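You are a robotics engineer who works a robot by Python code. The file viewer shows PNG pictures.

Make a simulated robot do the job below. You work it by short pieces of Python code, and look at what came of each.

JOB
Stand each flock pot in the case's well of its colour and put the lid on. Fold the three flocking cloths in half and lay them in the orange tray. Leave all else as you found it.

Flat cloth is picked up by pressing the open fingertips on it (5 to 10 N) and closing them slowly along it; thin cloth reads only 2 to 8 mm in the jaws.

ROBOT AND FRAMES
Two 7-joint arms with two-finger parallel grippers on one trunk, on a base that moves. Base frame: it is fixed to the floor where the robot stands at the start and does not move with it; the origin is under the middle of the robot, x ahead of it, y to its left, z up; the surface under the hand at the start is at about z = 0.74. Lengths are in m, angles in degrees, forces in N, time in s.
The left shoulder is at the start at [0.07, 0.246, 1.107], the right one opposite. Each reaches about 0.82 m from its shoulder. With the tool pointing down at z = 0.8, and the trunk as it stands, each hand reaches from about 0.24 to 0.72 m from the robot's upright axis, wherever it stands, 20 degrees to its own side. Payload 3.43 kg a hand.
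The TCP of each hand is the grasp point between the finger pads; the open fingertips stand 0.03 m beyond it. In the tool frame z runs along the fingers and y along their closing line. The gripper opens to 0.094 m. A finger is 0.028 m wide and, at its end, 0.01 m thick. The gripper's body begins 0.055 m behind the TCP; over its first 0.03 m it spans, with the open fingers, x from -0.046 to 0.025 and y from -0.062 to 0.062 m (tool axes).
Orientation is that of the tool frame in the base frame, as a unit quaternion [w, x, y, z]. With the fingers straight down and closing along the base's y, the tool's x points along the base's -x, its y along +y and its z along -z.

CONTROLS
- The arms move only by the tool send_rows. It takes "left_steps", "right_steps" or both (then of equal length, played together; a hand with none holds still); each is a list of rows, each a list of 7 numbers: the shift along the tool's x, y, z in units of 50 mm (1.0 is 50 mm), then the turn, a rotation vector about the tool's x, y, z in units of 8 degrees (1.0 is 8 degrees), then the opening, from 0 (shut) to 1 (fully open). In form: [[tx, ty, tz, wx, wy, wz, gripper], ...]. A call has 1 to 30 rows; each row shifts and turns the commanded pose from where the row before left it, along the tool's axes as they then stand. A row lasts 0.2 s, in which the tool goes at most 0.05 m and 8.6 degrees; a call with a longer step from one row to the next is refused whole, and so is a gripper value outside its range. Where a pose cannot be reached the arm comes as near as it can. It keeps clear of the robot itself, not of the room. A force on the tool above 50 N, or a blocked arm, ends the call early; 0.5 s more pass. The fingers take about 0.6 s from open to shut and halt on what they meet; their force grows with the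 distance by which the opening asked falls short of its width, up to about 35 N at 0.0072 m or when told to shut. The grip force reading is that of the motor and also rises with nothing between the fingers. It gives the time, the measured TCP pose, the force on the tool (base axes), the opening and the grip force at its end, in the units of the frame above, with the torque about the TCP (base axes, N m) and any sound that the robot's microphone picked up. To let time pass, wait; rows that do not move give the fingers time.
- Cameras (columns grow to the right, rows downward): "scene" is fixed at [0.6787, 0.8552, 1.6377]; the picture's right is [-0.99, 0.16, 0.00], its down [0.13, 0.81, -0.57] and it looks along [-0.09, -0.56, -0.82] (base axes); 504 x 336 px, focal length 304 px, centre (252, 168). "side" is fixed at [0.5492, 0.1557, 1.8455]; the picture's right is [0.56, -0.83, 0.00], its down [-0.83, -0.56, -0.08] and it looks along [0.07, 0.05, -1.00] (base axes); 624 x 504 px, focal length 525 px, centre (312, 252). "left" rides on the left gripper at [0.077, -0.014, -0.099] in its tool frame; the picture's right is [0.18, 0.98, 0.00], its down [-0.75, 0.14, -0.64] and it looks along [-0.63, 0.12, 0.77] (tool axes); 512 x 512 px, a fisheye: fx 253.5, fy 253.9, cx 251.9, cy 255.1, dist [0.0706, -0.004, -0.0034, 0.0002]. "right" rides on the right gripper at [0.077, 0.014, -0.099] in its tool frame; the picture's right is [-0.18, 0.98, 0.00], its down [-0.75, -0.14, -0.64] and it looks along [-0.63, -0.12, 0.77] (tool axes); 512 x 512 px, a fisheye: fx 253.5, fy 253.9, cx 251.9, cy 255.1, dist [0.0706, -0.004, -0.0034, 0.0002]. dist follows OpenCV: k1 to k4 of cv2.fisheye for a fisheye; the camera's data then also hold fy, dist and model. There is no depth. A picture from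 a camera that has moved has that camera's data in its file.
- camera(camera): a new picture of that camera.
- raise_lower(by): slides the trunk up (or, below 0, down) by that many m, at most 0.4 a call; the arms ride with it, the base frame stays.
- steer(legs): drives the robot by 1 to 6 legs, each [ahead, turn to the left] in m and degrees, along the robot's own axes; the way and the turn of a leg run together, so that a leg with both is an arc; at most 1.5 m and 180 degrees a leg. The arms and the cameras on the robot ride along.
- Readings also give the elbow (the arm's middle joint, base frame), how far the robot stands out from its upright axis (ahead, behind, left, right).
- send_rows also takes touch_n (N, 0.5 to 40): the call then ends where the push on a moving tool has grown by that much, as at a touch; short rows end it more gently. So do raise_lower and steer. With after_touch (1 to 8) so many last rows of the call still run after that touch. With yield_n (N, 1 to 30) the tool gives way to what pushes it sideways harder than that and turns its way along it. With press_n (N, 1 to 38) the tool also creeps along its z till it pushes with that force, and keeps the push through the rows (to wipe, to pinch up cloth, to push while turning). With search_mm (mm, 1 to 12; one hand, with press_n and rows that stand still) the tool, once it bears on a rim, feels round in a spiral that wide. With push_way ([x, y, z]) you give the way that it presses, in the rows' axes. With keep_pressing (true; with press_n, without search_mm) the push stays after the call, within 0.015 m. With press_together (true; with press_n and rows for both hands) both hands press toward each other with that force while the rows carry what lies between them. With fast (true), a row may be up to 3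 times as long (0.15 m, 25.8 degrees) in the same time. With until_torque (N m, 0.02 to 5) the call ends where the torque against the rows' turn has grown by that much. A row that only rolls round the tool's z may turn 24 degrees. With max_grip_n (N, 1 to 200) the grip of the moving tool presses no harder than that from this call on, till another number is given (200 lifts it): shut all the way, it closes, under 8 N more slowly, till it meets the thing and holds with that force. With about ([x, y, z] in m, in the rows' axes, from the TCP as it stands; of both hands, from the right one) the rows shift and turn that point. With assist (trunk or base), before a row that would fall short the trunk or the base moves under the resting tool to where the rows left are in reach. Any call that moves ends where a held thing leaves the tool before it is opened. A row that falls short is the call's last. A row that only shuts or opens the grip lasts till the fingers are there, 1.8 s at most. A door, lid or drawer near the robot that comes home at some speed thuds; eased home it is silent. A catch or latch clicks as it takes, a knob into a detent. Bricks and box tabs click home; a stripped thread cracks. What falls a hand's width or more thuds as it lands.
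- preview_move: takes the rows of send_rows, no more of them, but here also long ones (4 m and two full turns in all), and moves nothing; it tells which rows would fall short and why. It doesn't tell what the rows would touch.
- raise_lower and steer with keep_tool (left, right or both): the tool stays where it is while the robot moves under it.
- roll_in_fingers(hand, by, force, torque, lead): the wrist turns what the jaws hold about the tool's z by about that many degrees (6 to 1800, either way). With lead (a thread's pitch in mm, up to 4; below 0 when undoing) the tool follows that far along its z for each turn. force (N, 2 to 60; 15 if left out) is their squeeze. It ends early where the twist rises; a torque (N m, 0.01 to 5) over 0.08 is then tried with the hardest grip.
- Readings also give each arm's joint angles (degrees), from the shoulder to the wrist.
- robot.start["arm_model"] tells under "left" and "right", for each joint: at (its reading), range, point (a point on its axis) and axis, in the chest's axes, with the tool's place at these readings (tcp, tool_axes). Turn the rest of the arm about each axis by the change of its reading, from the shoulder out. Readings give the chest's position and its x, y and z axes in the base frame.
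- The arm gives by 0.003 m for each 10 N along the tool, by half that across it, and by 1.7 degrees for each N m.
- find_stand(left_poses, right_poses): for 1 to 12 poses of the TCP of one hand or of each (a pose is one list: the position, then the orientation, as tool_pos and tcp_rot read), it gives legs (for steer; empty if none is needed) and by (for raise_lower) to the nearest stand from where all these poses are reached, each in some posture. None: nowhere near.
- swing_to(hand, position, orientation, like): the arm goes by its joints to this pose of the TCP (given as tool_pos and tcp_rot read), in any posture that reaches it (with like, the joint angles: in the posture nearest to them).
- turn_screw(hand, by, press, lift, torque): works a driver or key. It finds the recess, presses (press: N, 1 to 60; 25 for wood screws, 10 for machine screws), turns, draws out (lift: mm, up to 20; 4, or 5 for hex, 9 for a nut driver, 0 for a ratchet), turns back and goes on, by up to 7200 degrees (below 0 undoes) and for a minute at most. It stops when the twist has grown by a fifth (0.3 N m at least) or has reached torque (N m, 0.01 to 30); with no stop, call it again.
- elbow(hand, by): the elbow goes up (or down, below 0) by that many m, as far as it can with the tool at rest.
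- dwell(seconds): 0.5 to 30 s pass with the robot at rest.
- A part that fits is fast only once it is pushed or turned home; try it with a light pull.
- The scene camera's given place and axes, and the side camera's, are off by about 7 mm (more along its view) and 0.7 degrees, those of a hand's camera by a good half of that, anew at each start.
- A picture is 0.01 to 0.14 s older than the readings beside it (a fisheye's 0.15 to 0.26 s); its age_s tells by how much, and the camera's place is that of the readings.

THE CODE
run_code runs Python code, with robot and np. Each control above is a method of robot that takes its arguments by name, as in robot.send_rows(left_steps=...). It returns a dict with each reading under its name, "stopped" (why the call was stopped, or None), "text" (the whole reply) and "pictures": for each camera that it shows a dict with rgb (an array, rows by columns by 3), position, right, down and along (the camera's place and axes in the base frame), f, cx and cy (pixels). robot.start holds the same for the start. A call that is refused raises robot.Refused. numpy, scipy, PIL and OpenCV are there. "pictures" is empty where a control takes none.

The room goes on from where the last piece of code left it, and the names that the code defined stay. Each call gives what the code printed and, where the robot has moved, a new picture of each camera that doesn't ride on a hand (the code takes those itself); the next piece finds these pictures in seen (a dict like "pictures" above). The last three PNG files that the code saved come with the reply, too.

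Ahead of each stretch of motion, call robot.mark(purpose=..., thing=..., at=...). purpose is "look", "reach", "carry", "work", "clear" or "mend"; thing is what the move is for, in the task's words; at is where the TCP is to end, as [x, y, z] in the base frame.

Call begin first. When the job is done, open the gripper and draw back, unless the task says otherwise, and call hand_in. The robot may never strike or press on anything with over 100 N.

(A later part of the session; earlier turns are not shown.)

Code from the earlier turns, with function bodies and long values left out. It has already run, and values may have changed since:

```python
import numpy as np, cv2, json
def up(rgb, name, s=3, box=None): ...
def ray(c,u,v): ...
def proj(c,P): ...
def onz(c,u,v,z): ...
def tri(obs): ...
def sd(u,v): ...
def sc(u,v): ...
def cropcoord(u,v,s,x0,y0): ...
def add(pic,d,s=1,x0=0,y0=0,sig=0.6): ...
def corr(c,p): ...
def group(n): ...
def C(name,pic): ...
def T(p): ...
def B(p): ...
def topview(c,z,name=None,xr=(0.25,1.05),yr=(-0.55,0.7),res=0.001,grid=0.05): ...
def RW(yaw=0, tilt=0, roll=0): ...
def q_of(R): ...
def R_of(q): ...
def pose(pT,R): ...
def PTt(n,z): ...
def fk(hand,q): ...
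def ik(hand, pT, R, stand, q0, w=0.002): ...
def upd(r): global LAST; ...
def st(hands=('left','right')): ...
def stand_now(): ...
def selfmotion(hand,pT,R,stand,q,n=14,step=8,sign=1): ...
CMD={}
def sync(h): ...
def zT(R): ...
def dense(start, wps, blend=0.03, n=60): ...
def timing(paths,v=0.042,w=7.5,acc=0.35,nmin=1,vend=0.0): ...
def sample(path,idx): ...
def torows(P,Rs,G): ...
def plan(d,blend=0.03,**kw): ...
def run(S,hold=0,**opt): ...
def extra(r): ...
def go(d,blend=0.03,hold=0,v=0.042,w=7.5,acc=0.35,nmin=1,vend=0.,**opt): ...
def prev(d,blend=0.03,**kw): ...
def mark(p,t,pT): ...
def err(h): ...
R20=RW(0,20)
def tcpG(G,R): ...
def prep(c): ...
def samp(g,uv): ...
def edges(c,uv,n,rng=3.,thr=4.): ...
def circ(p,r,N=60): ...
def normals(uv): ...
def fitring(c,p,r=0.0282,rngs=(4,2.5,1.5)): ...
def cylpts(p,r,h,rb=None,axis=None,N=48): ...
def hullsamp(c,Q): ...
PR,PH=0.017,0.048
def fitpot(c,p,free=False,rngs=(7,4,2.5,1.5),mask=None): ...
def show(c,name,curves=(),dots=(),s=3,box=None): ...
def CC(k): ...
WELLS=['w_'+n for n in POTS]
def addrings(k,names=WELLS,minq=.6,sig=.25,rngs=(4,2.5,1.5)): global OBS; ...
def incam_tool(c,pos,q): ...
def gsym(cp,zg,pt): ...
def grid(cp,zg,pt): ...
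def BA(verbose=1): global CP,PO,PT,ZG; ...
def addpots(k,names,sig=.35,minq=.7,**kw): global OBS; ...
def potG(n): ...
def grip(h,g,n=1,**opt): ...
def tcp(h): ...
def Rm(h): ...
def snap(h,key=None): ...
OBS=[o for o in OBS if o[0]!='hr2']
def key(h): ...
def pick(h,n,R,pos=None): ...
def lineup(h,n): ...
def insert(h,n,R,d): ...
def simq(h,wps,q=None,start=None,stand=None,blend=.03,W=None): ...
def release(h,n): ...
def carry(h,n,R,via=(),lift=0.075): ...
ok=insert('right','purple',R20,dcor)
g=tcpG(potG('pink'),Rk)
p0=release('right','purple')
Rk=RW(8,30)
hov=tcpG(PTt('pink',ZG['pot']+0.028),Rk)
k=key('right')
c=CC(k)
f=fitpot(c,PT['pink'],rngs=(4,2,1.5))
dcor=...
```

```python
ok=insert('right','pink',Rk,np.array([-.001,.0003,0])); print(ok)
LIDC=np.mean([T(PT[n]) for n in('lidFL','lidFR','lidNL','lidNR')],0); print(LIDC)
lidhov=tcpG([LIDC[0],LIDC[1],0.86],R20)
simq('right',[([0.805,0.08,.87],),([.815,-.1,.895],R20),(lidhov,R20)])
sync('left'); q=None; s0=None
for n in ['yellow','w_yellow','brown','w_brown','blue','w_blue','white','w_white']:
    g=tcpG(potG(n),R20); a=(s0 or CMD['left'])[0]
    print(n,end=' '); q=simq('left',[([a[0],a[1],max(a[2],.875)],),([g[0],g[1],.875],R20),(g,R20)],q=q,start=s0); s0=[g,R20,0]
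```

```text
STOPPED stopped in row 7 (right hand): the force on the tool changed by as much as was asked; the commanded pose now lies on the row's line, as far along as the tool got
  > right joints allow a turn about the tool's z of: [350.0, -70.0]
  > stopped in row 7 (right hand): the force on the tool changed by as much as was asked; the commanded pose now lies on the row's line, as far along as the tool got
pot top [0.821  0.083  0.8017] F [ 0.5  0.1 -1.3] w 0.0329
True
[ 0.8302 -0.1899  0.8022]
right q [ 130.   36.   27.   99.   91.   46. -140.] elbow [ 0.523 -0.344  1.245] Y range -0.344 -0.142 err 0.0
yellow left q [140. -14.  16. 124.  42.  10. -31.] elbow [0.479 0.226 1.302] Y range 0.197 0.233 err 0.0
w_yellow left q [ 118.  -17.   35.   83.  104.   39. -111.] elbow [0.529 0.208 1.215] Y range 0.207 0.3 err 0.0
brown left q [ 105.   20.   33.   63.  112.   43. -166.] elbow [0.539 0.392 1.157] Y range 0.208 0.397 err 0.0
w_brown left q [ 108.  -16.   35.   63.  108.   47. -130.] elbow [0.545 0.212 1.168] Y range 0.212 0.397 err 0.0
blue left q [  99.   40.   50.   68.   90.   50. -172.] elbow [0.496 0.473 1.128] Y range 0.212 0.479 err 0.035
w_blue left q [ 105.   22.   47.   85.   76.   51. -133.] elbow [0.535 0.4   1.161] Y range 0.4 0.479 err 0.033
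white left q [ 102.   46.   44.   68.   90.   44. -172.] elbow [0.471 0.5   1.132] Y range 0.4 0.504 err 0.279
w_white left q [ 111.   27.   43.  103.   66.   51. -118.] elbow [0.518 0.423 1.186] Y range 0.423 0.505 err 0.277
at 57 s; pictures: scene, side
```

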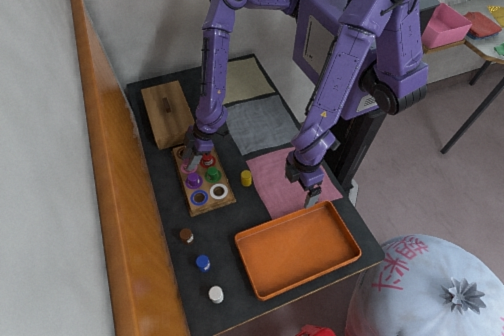

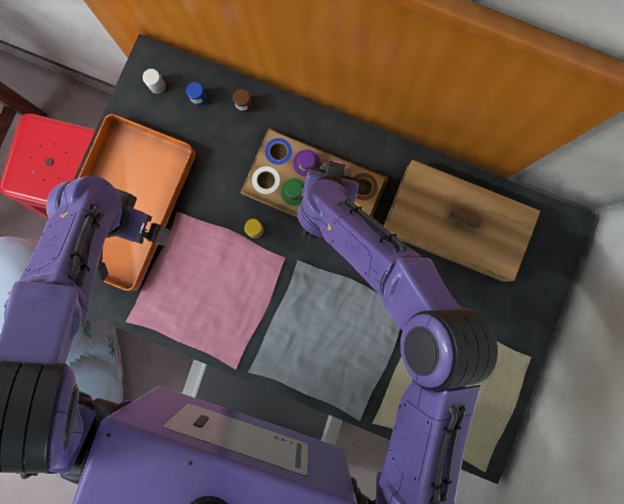

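```python
p0=release('right','pink'); sync('left'); pl=tcp('left')
hov=tcpG(PTt('yellow',ZG['pot']+0.03),R20)
mark('reach','yellow flock pot',hov)
go({'right':[([p0[0]-0.006,p0[1],0.875],Rk,0.48),([.818,-.08,.895],R20,0.7),(lidhov,R20,0.85)],
    'left':[(pl+(hov-pl)*[.3,.3,.1],RW(3,6),0.85),([hov[0]-0.004,hov[1]+0.01,0.885],RW(0,18),0.62),(hov,R20,0.6)]},blend=[0.03,0.04],hold=2)
st()
kl=key('left'); snap('left',kl); c=CC(kl)
f=fitpot(c,PT['yellow'],rngs=(5,3,1.5)); print(T(f[0]-PT['yellow'])*1000,f[1:3])
D=addrings(kl,['w_white','w_blue','w_green','w_red','w_yellow'],minq=2,rngs=(3,2,1.5))
show(c,'a.png',[circ(PT[n],0.0288) for n in WELLS]+[circ(PT[n],PR) for n in('yellow','brown','blue','white')],[f[3]],3,(0,0,512,360)); print(kl)
kr=key('right'); snap('right',kr); show(CC(kr),'b.png',[np.array([PT[n] for n in('lidFL','lidFR','lidNR','lidNL')])][:0],[],3,(0,0,512,360)); print(kr)
```

```text
> right joints allow a turn about the tool's z of: [350.0, -70.0]
  > left joints allow a turn about the tool's z of: [120.0, -60.0]
  > right joints allow a turn about the tool's z of: [340.0, -30.0]
t 62.5 stopped None base [0.2124, 0.082, 16.1] chest [0.2084, 0.0812, 1.1082]
left T [0.6452 0.195  0.842 ] z_ax [ 0.338 -0.002 -0.941] y_ax [ 0.     1.    -0.002] F [-0.8  1.9  0.4] M [-0.28 -0.06 -0.07] w 0.0552 gf 0.0 
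    q [142.4, 0.9, 22.1, 126.8, -92.4, -20.3, 110.5] elbow [0.47  0.297 1.321]
right T [ 0.8224 -0.189   0.8811] z_ax [ 0.337 -0.001 -0.942] y_ax [0.006 1.    0.001] F [-0.1 -1.  -1.5] M [ 0.16 -0.09  0.06] w 0.0789 gf 0.0 
    q [129.6, 36.1, 27.5, 98.9, 90.6, 46.9, -140.1] elbow [ 0.524 -0.345  1.242]
[-1.7166  0.5469 -0.0003] (array([0.017 , 0.0465]), np.float64(0.9012345679012346))
hl19 w_white [-2.4  0.5] 28.8 1.0
hl19 w_blue [-2.7  0.4] 28.2 0.88
hl19 w_green [-2.2  0.4] 28.8 0.4
hl19 w_red [-1.9  1.3] 28.5 0.8
hl19 w_yellow [-1.8  1.5] 28.4 0.95
hl19
hr20
at 63 s; pictures: scene, side, a.png, b.png
```

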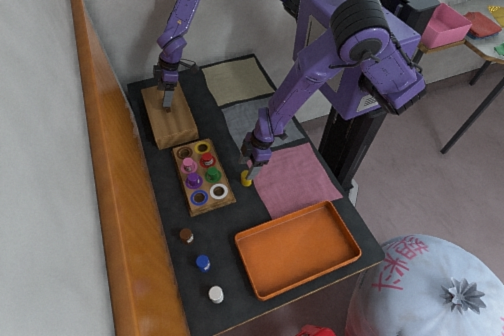

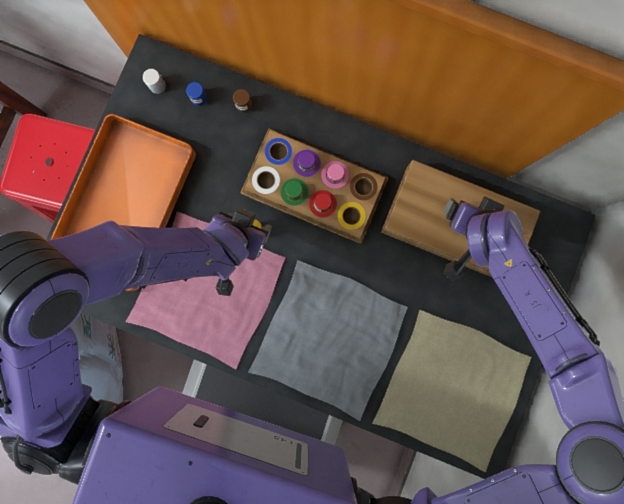

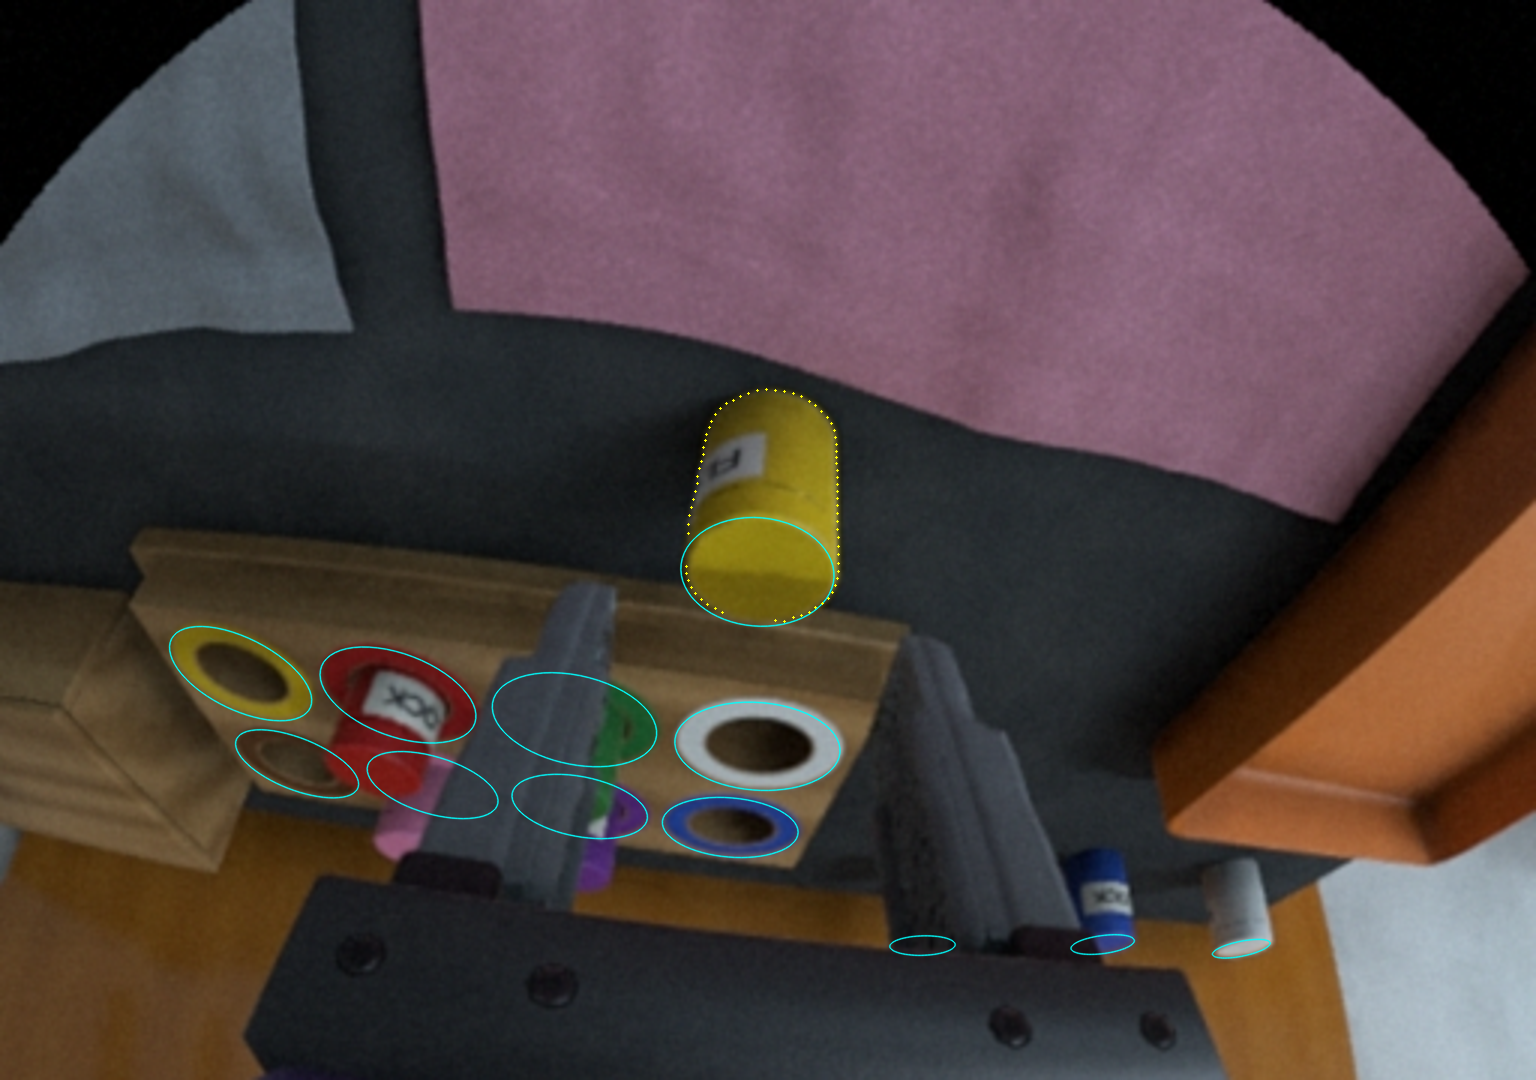

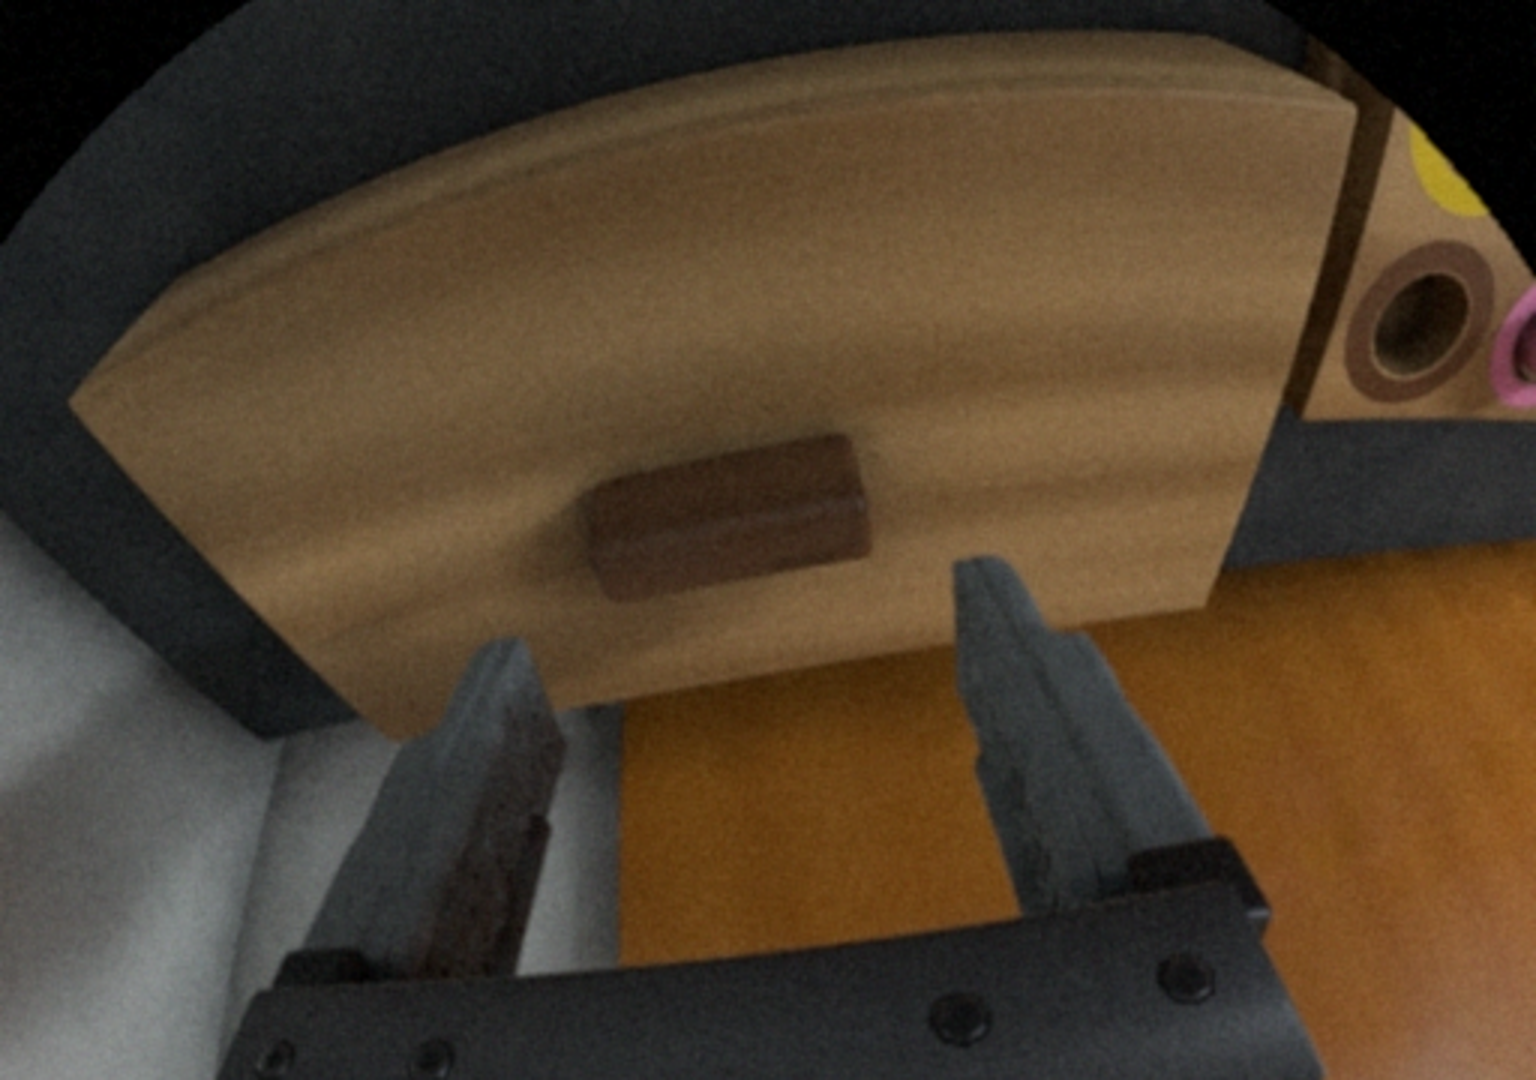

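```python
import io,contextlib
with contextlib.redirect_stdout(io.StringIO()):
    addrings('hl19',['w_white','w_blue','w_red','w_yellow'],minq=.75,rngs=(3,2,1.5),sig=.3)
    addpots('hl19',['yellow'],rngs=(4,2,1.5))
    addrings('hr15',['w_white','w_blue','w_brown','w_pink','w_purple'],minq=.75,rngs=(3,2,1.5),sig=.3)
    addrings('hr20',['w_brown'],minq=.75,rngs=(3,2,1.5),sig=.3)
    addpots('hr13',['purple'],rngs=(4,2,1.5)); addpots('hr16',['pink'],rngs=(4,2,1.5))
add('hl19',{'greyFL':(354,331),'pinkFR':(454,309),'pinkFL':(1337,522)},3,0,0,1.0)
add('hr20',{'lidNR':(68,402),'lidNL':(1357,106),'lidFL':(1205,606)},3,0,0,0.7)
OBS=[o for o in OBS if o[:2]!=('sd0','lidNL')]
BA(1)
f=fitpot(CC('hl19'),PT['yellow'],rngs=(3,2,1.5)); print(T(f[0]),f[1:3])
g=tcpG(potG('yellow'),R20); w=tcpG(potG('w_yellow'),R20)
simq('left',[(g,R20),(g+[0,0,.07],),([.69,.06,.875],),(w+[0,0,.07],),(w,)])
prev({'left':[(g,R20),(g+[0,0,.07],),([.69,.06,.875],),(w+[0,0,.07],),(w,)]},blend=0.01);
```

```text
cost 49.0 421 {'well': 0.7706, 'pot': 0.7895, 'cloth': 0.7451, 'lid': 0.8016} [0.0011 0.0011 0.0014 0.0014]
side [9.5 1.5 1.3] [ 0.01  0.24 -0.17]
scene [-0.4  7.5 -2.3] [-0.47  0.62  0.25]
left [ 1.7 -2.3 -6.4] [-0.2   0.09  0.2 ]
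right [ 1.1 -1.5  4.8] [-0.04  0.24  0.24]
hl0 [-0.1  0.   0.2] [ 0.01  0.01 -0.  ]
hr0 [-0.2  0.2 -0.3] [-0.03 -0.01 -0.01]
hl1 [ 0.1 -0.1  0. ] [0.01 0.01 0.01]
hr4 [-0.1 -0.4  0.2] [-0.   -0.02  0.09]
hr5 [ 0.1 -0.3 -0.1] [ 0.01  0.01 -0.01]
hr8 [ 0.1 -0.3 -0.2] [ 0.02 -0.    0.01]
hr13 [0.3 0.  0. ] [-0.    0.02  0.  ]
hr15 [ 0.2 -0.2  0.2] [ 0.    0.03 -0.01]
hr16 [0.1 0.3 0.1] [-0.02  0.    0.  ]
hl19 [-0.4  0.5  0. ] [-0.03 -0.03  0.  ]
hr20 [ 0.   0.2 -0.3] [ 0.01  0.02 -0.01]
blue [0.8666 0.4187 0.7895] [0.0013 0.0012 0.0011]
brown [0.891  0.3241 0.7895] [0.0013 0.0012 0.0011]
green [ 0.6747 -0.1839  0.7896] [0.0009 0.0004 0.0011]
lidFL [ 0.9036 -0.051   0.8016] [0.0012 0.0007 0.0014]
lidFR [ 0.9059 -0.3274  0.8016] [0.0014 0.0011 0.0014]
lidNL [ 0.7524 -0.0526  0.8016] [0.001  0.001  0.0014]
lidNR [ 0.7552 -0.3288  0.8016] [0.0011 0.001  0.0014]
pink [0.9143 0.0861 0.7895] [0.0011 0.0005 0.0011]
purple [ 0.6656 -0.2806  0.7895] [0.0009 0.0006 0.0011]
red [ 0.6853 -0.0818  0.7895] [0.0009 0.0005 0.0011]
w_blue [0.8213 0.2115 0.7706] [0.0009 0.0004 0.0011]
w_brown [0.8212 0.0193 0.7705] [0.0009 0.0004 0.0011]
w_green [0.7553 0.1474 0.7706] [0.0008 0.0004 0.0011]
w_pink [0.8212 0.0834 0.7706] [0.0009 0.0004 0.0011]
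w_purple [0.8212 0.1474 0.7705] [0.0009 0.0004 0.0011]
w_red [0.7553 0.0834 0.7706] [0.0008 0.0003 0.0011]
w_white [0.7553 0.2116 0.7706] [0.0008 0.0004 0.0011]
w_yellow [0.7553 0.0193 0.7706] [0.0008 0.0003 0.0011]
white [0.8594 0.5123 0.7895] [0.0014 0.0013 0.0011]
yellow [0.6526 0.1946 0.7895] [0.0008 0.0004 0.0011]
[0.6516 0.1951 0.7895] (array([0.0171, 0.0467]), np.float64(0.9125))
left q [116. -15.  37.  83. -59. -42.  92.] elbow [0.535 0.219 1.209] Y range 0.219 0.32 err 0.0
12 rows; every row is in reach
at 63 s; pictures: scene, side
```

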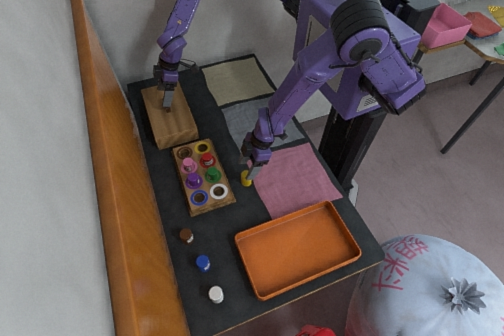

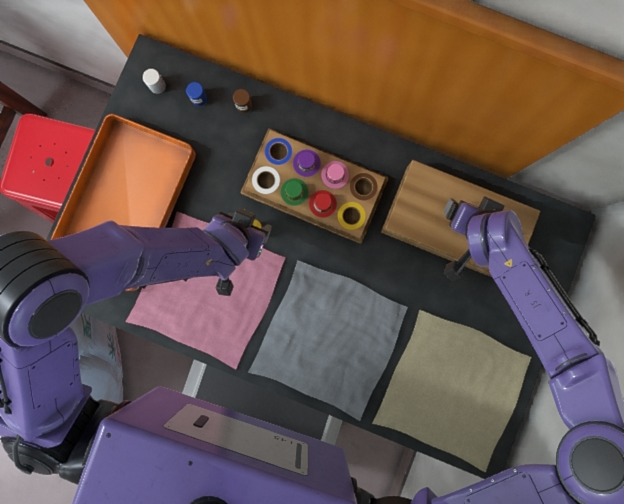

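```python
if pick('left','yellow',R20,f[0]):
    dcor=carry('left','yellow',R20,via=[(0.685,0.055)],lift=0.06)
```

```text
> left joints allow a turn about the tool's z of: [90.0, -60.0]
  > left joints allow a turn about the tool's z of: [90.0, -60.0]
yellow in hand [ 1.  -0.7  0. ] [0.0172 0.0467] 0.89 w 0.0331 gf 9.6
OFF [ 0.0086 -0.0003 -0.0139]
  > left joints allow a turn about the tool's z of: [270.0, -40.0]
t 67.8 stopped None base [0.2124, 0.082, 16.1] chest [0.2086, 0.081, 1.1084]
left T [0.7461 0.019  0.8391] z_ax [ 0.338 -0.002 -0.941] y_ax [ 0.     1.    -0.002] F [-0.6  1.6  0.5] M [-0.23 -0.03 -0.06] w 0.0329 gf 10.4 
    q [121.7, -13.4, 38.9, 85.5, -53.8, -43.9, 88.6] elbow [0.525 0.223 1.234]
pot vs reckoned [0.1 0.1 0. ] [0.017 0.048] 0.82
  w_white [-0.6 -0.3] 28.9 0.82
  w_blue [-0.5  0. ] 28.3 0.78
  w_yellow [-0.6  0.5] 28.8 0.83
  w_red [-0.5  0.3] 28.8 0.77
  w_green [-0.4 -0.1] 28.8 0.75
  w_purple [-0.7 -0.2] 28.8 0.7
correction mm [-0.   0.9  0. ]
at 68 s; pictures: scene, side, a.png
```

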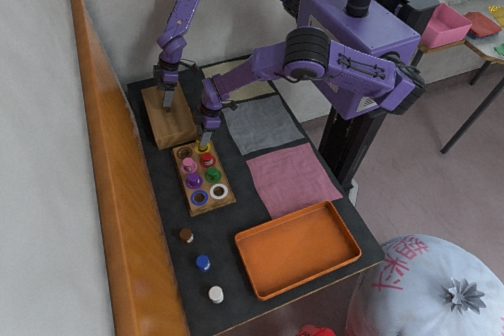

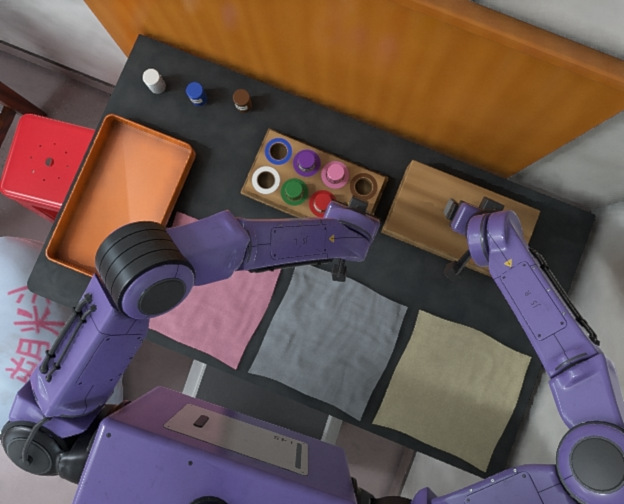

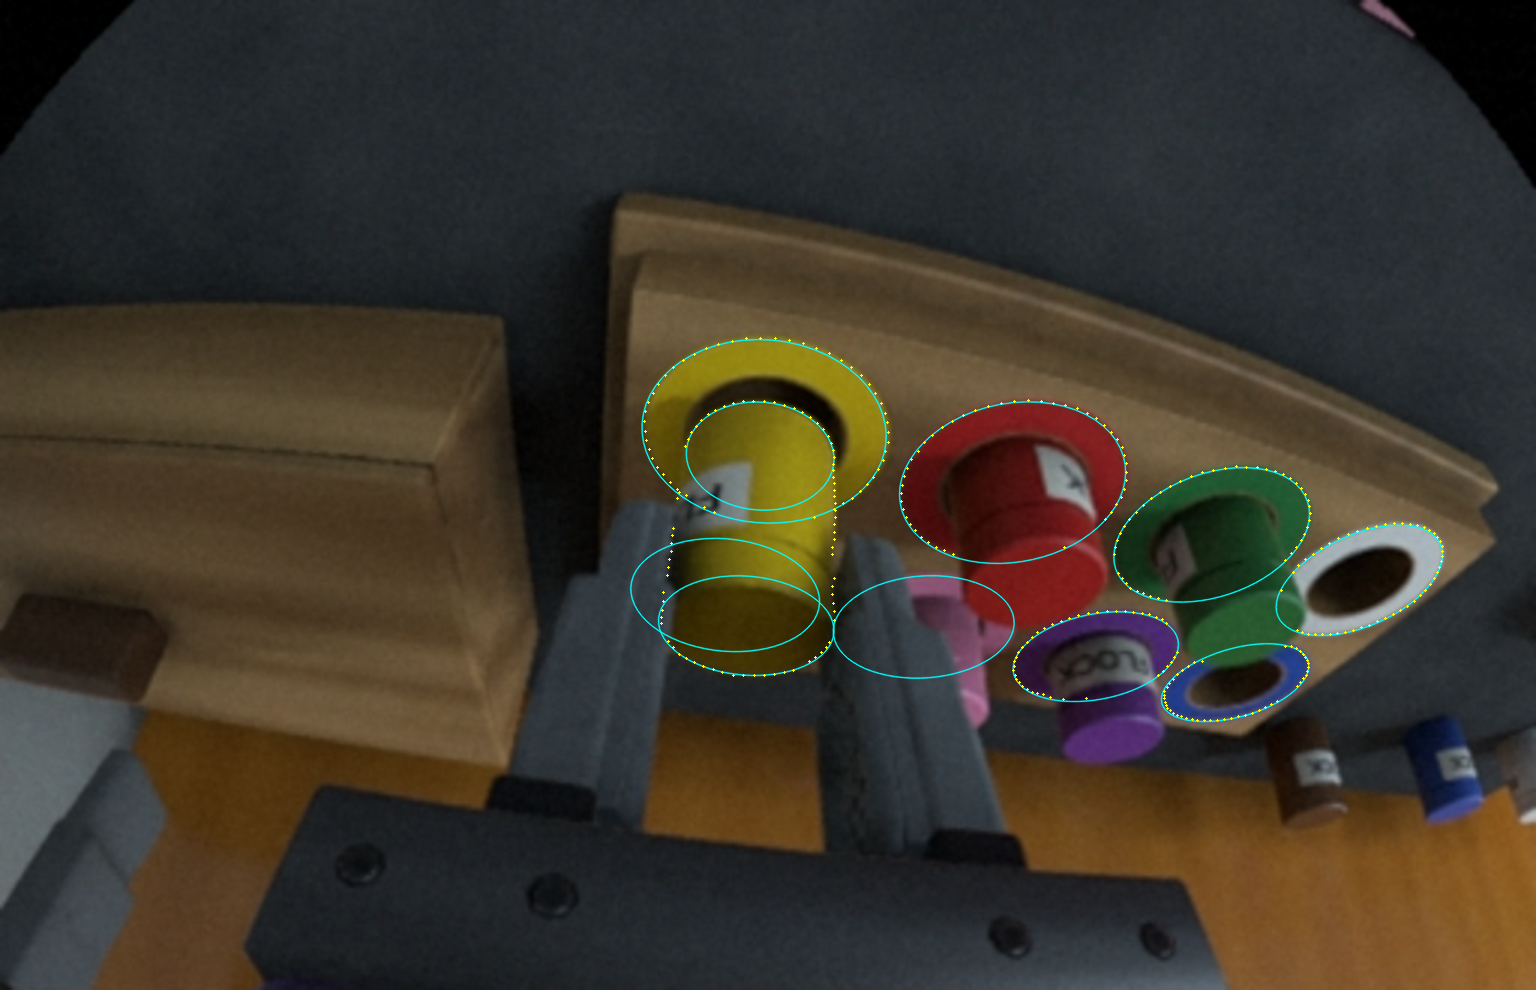

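```python
def nexthover(h,done,n,R,via=()):
    p0=release(h,done); R0=CMD[h][1]
    hov=tcpG(PTt(n,ZG['pot']+0.028),R)
    W=[([p0[0]-0.003,p0[1],0.872],R0,0.48)]+[([v[0],v[1],0.872],None,0.55) for v in via]+[([hov[0]-0.004,hov[1],0.868],R,0.6),(hov,R,0.6)]
    mark('reach',n+' flock pot',hov)
    go({h:W},blend=[0.025]+[0.04]*len(via)+[0.025],hold=2); st([h])
    k=key(h); snap(h,k); c=CC(k)
    f=fitpot(c,PT[n],rngs=(6,3,1.5)); print(k,n,T(f[0]-PT[n])*1000,f[1:3])
    show(c,'a.png',[circ(PT[w],0.0288) for w in WELLS]+[circ(PT[n],PR)],[f[3]],2.5,(0,0,512,360))
    return f
q=None;s0=None
for n in ['brown','w_brown','blue','w_blue','white','w_white']:
    g=tcpG(potG(n),R20); a=(s0 or CMD['left'])[0]
    print(n,end=' '); q=simq('left',[([a[0],a[1],max(a[2],.875)],),([g[0],g[1],.875],R20),(g,R20)],q=q,start=s0); s0=[g,R20,0]
if insert('left','yellow',R20,dcor):
    f=nexthover('left','yellow','brown',R20)
```

```text
brown left q [103.  22.  39.  64. -52. -45.  39.] elbow [0.537 0.402 1.148] Y range 0.223 0.41 err 0.0
w_brown left q [107. -15.  37.  64. -51. -49.  77.] elbow [0.548 0.218 1.165] Y range 0.218 0.409 err 0.0
blue left q [105.  35.  37.  67. -52. -44.  29.] elbow [0.505 0.457 1.151] Y range 0.218 0.463 err 0.0
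w_blue left q [115.  11.  31.  86. -63. -36.  67.] elbow [0.539 0.35  1.205] Y range 0.35 0.464 err 0.0
white left q [101.  42.  41.  58. -45. -48.  12.] elbow [0.486 0.485 1.129] Y range 0.35 0.492 err 0.0
w_white left q [123.  12.  27. 103. -79. -32.  85.] elbow [0.522 0.356 1.24 ] Y range 0.356 0.494 err 0.0
STOPPED stopped in row 7 (left hand): the force on the tool changed by as much as was asked; the commanded pose now lies on the row's line, as far along as the tool got
  > left joints allow a turn about the tool's z of: [270.0, -40.0]
  > stopped in row 7 (left hand): the force on the tool changed by as much as was asked; the commanded pose now lies on the row's line, as far along as the tool got
pot top [0.7548 0.0195 0.8016] F [-0.7  1.3  1. ] w 0.0329
  > left joints allow a turn about the tool's z of: [270.0, -40.0]
  > left joints allow a turn about the tool's z of: [220.0, -180.0]
t 73.3 stopped None base [0.2124, 0.082, 16.1] chest [0.2085, 0.0809, 1.1083]
left T [0.8832 0.3244 0.8406] z_ax [ 0.341  0.001 -0.94 ] y_ax [0.005 1.    0.003] F [-0.7  1.7  1.5] M [-0.22 -0.02 -0.06] w 0.0561 gf 0.0 
    q [107.4, 23.9, 39.8, 66.3, -51.3, -49.4, 40.2] elbow [0.529 0.409 1.168]
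hl23 brown [-0.6379 -0.7476 -0.001 ] (array([0.0169, 0.0458]), np.float64(0.7804878048780488))
at 73 s; pictures: scene, side, a.png
```

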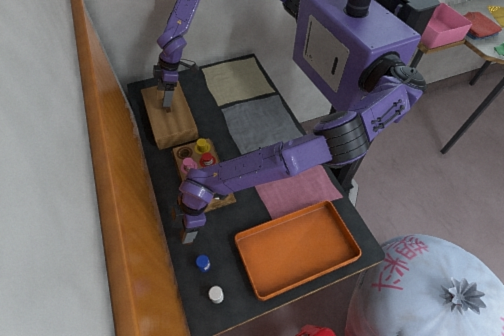

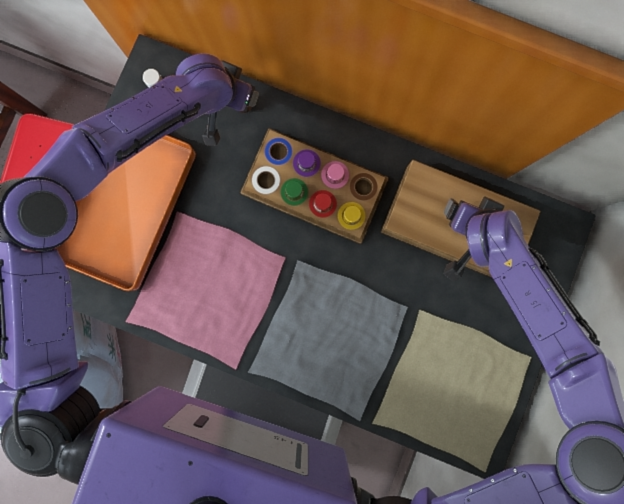

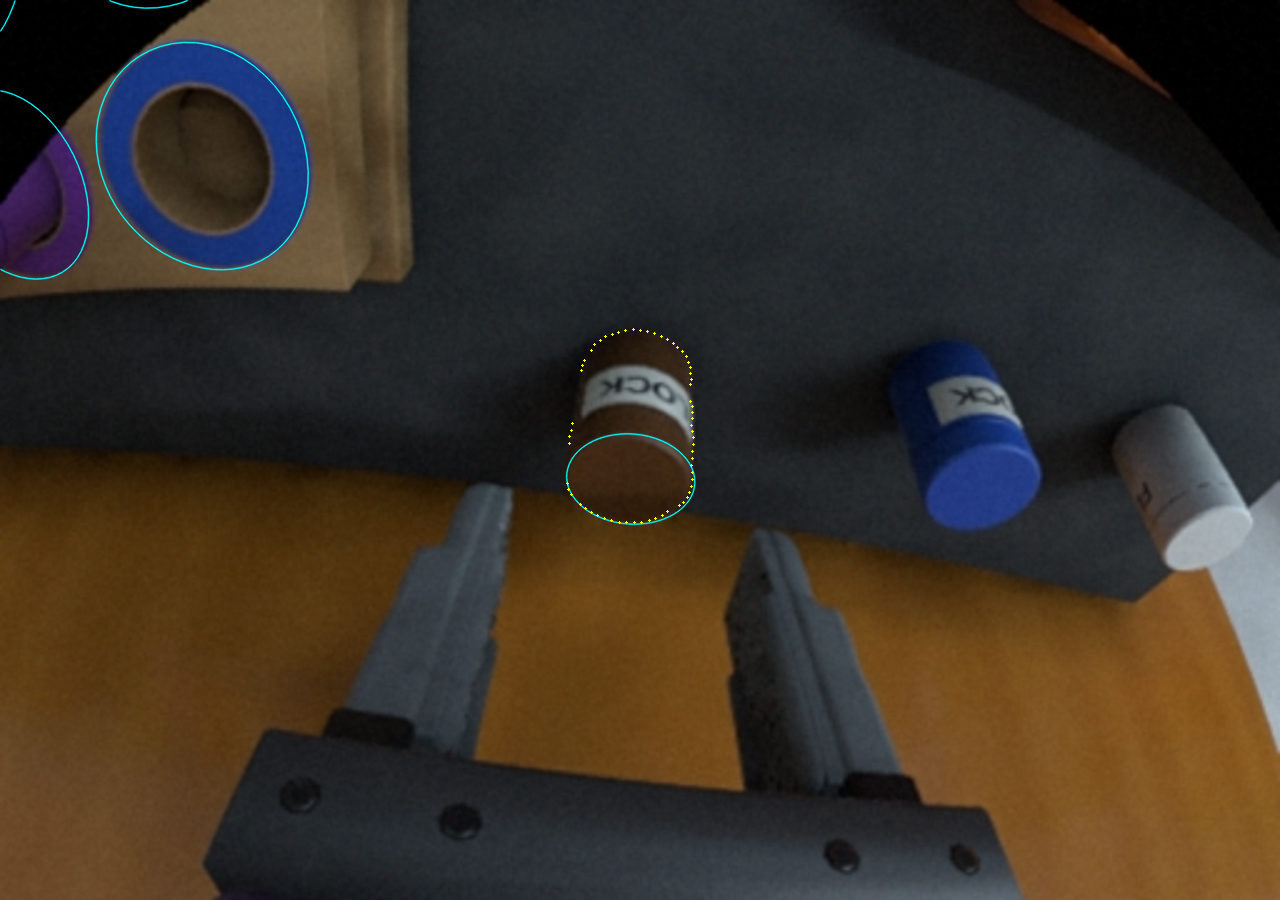

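```python
for n in('blue','white'):
    g=fitpot(CC('hl23'),PT[n],rngs=(5,3,1.5)); print(n,T(g[0]-PT[n])*1000,g[1:3])
    if g[2]>.7: PT[n]=g[0]
if pick('left','brown',R20,f[0]):
    dcor=carry('left','brown',R20,lift=0.078)
```

```text
blue [ 0.81   -1.0786 -0.0014] (array([0.017 , 0.0468]), np.float64(0.8928571428571429))
white [-0.8778 -0.8266 -0.0004] (array([0.0172, 0.0471]), np.float64(0.9397590361445783))
  > left joints allow a turn about the tool's z of: [220.0, -190.0]
  > left joints allow a turn about the tool's z of: [220.0, -190.0]
brown in hand [ 2.1 -0.6  0. ] [0.0171 0.0475] 0.75 w 0.0331 gf 10.5
OFF [ 0.0099  0.     -0.0148]
  > left joints allow a turn about the tool's z of: [260.0, -80.0]
t 79.6 stopped None base [0.2124, 0.082, 16.1] chest [0.2085, 0.0806, 1.1072]
left T [0.8105 0.0189 0.8404] z_ax [ 0.339  0.003 -0.941] y_ax [0.003 1.    0.004] F [-0.5  1.1  0.2] M [-0.18 -0.04 -0.02] w 0.0331 gf 9.9 
    q [111.0, -12.2, 41.5, 67.2, -50.0, -53.0, 77.9] elbow [0.545 0.23  1.187]
pot vs reckoned [-0.3  0.3 -0. ] [0.0173 0.0474] 0.67
  w_blue [-0.6  0.2] 28.7 0.87
  w_brown [-1.   0.2] 28.9 0.77
  w_pink [-0.9  0. ] 28.9 0.78
  w_yellow [-0.9  0.3] 28.9 0.73
  w_red [-0.8  0.2] 28.9 0.75
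  w_green [-0.8  0.1] 28.9 0.67
  w_purple [-0.7  0. ] 28.9 0.75
correction mm [0.  0.4 0. ]
at 80 s; pictures: scene, side, a.png
```

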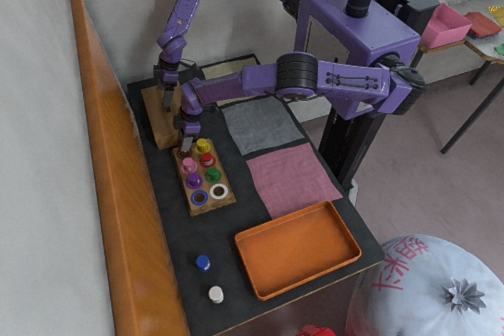

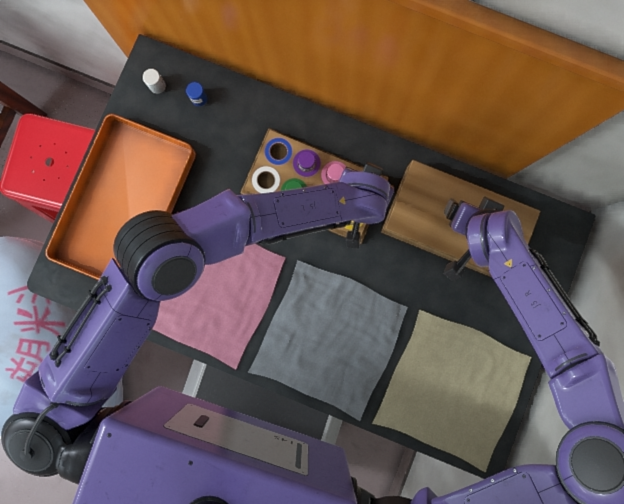

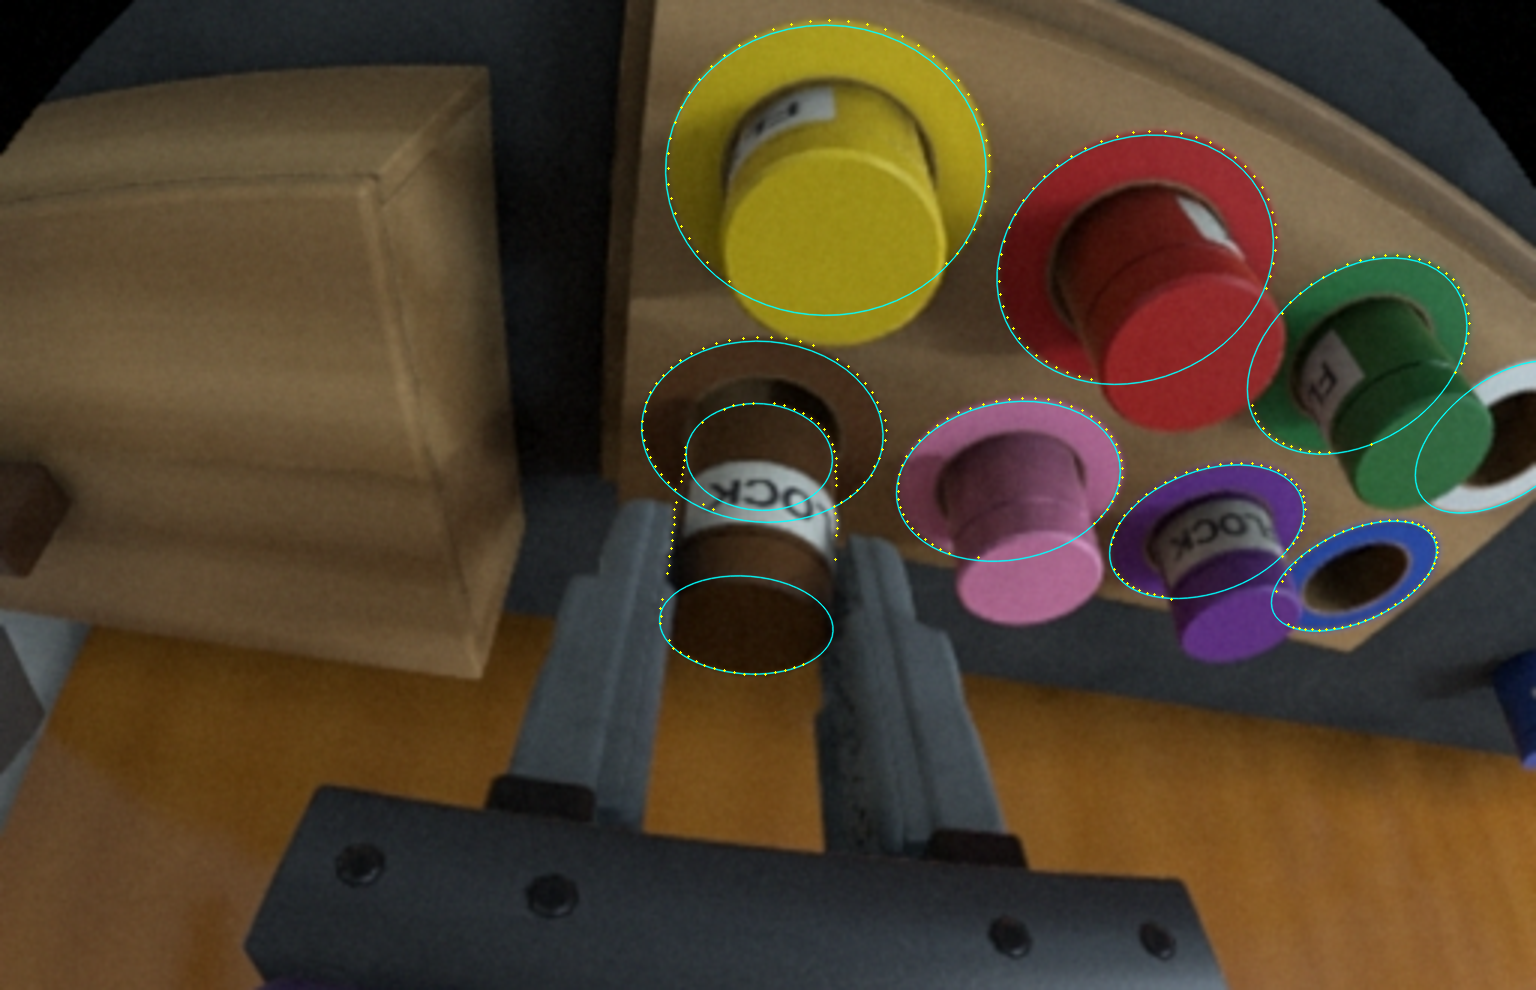

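```python
if insert('left','brown',R20,dcor):
    f=nexthover('left','brown','blue',R20)
```

```text
STOPPED stopped in row 7 (left hand): the force on the tool changed by as much as was asked; the commanded pose now lies on the row's line, as far along as the tool got
  > left joints allow a turn about the tool's z of: [260.0, -70.0]
  > stopped in row 7 (left hand): the force on the tool changed by as much as was asked; the commanded pose now lies on the row's line, as far along as the tool got
pot top [0.8218 0.0195 0.8014] F [-0.7  1.4  0.9] w 0.0331
  > left joints allow a turn about the tool's z of: [260.0, -70.0]
  > left joints allow a turn about the tool's z of: [210.0, -200.0]
t 85.5 stopped None base [0.2124, 0.082, 16.1] chest [0.2084, 0.081, 1.1072]
left T [0.856  0.4183 0.8381] z_ax [ 0.342 -0.004 -0.94 ] y_ax [-0.002  1.    -0.005] F [-0.3  1.7  1. ] M [-0.25  0.01 -0.06] w 0.057 gf 0.1 
    q [110.2, 36.5, 37.3, 70.9, -51.8, -47.6, 30.4] elbow [0.496 0.464 1.169]
hl26 blue [-1.8021  0.4539 -0.0012] (array([0.0168, 0.0461]), np.float64(0.8536585365853658))
at 86 s; pictures: scene, side, a.png
```

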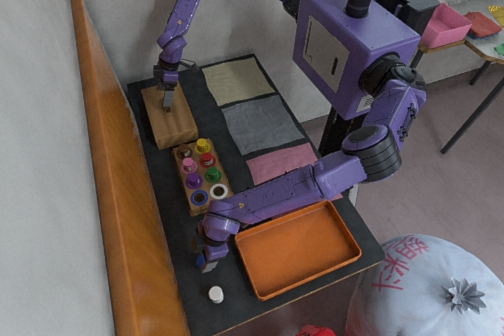

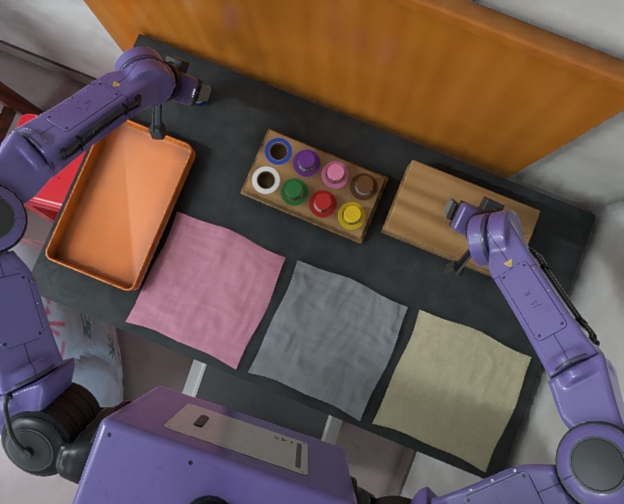

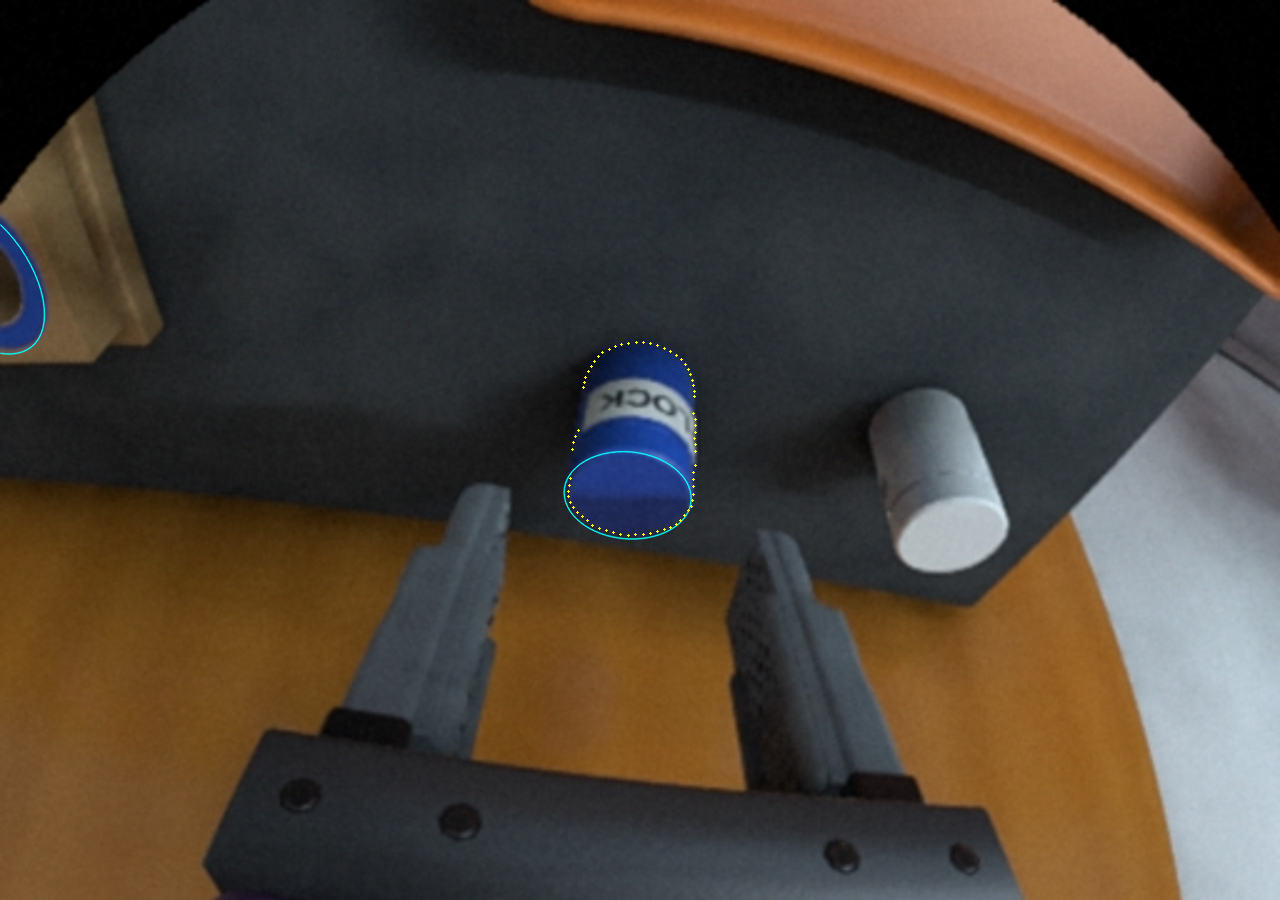

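```python
if pick('left','blue',R20,f[0]+B([0.001,0,0])):
    dcor=carry('left','blue',R20,lift=0.058)
```

```text
> left joints allow a turn about the tool's z of: [210.0, -200.0]
  > left joints allow a turn about the tool's z of: [210.0, -200.0]
blue in hand [ 1.9 -0.1 -0. ] [0.0171 0.0474] 0.82 w 0.0329 gf 9.8
OFF [ 0.0088 -0.     -0.0145]
  > left joints allow a turn about the tool's z of: [250.0, -170.0]
t 91.0 stopped None base [0.2125, 0.082, 16.1] chest [0.2086, 0.0811, 1.1076]
left T [0.812  0.2109 0.8402] z_ax [ 0.341  0.004 -0.94 ] y_ax [-0.003  1.     0.003] F [-0.2  1.6  0.8] M [-0.24  0.04 -0.04] w 0.0329 gf 9.7 
    q [119.1, 13.4, 32.8, 88.3, -60.7, -41.0, 66.7] elbow [0.528 0.361 1.225]
pot vs reckoned [-0.1  0.2  0. ] [0.0171 0.0475] 0.74
  w_white [-0.6 -0.1] 28.8 1.0
  w_blue [-1.  -0.1] 28.7 0.82
  w_pink [-1.   0.8] 28.7 0.88
  w_red [-0.6  1.1] 28.7 0.63
  w_green [-0.6  0.4] 28.7 0.73
  w_purple [-1.   0.3] 28.8 0.78
correction mm [-0.4  0.6  0. ]
at 91 s; pictures: scene, side, a.png
```

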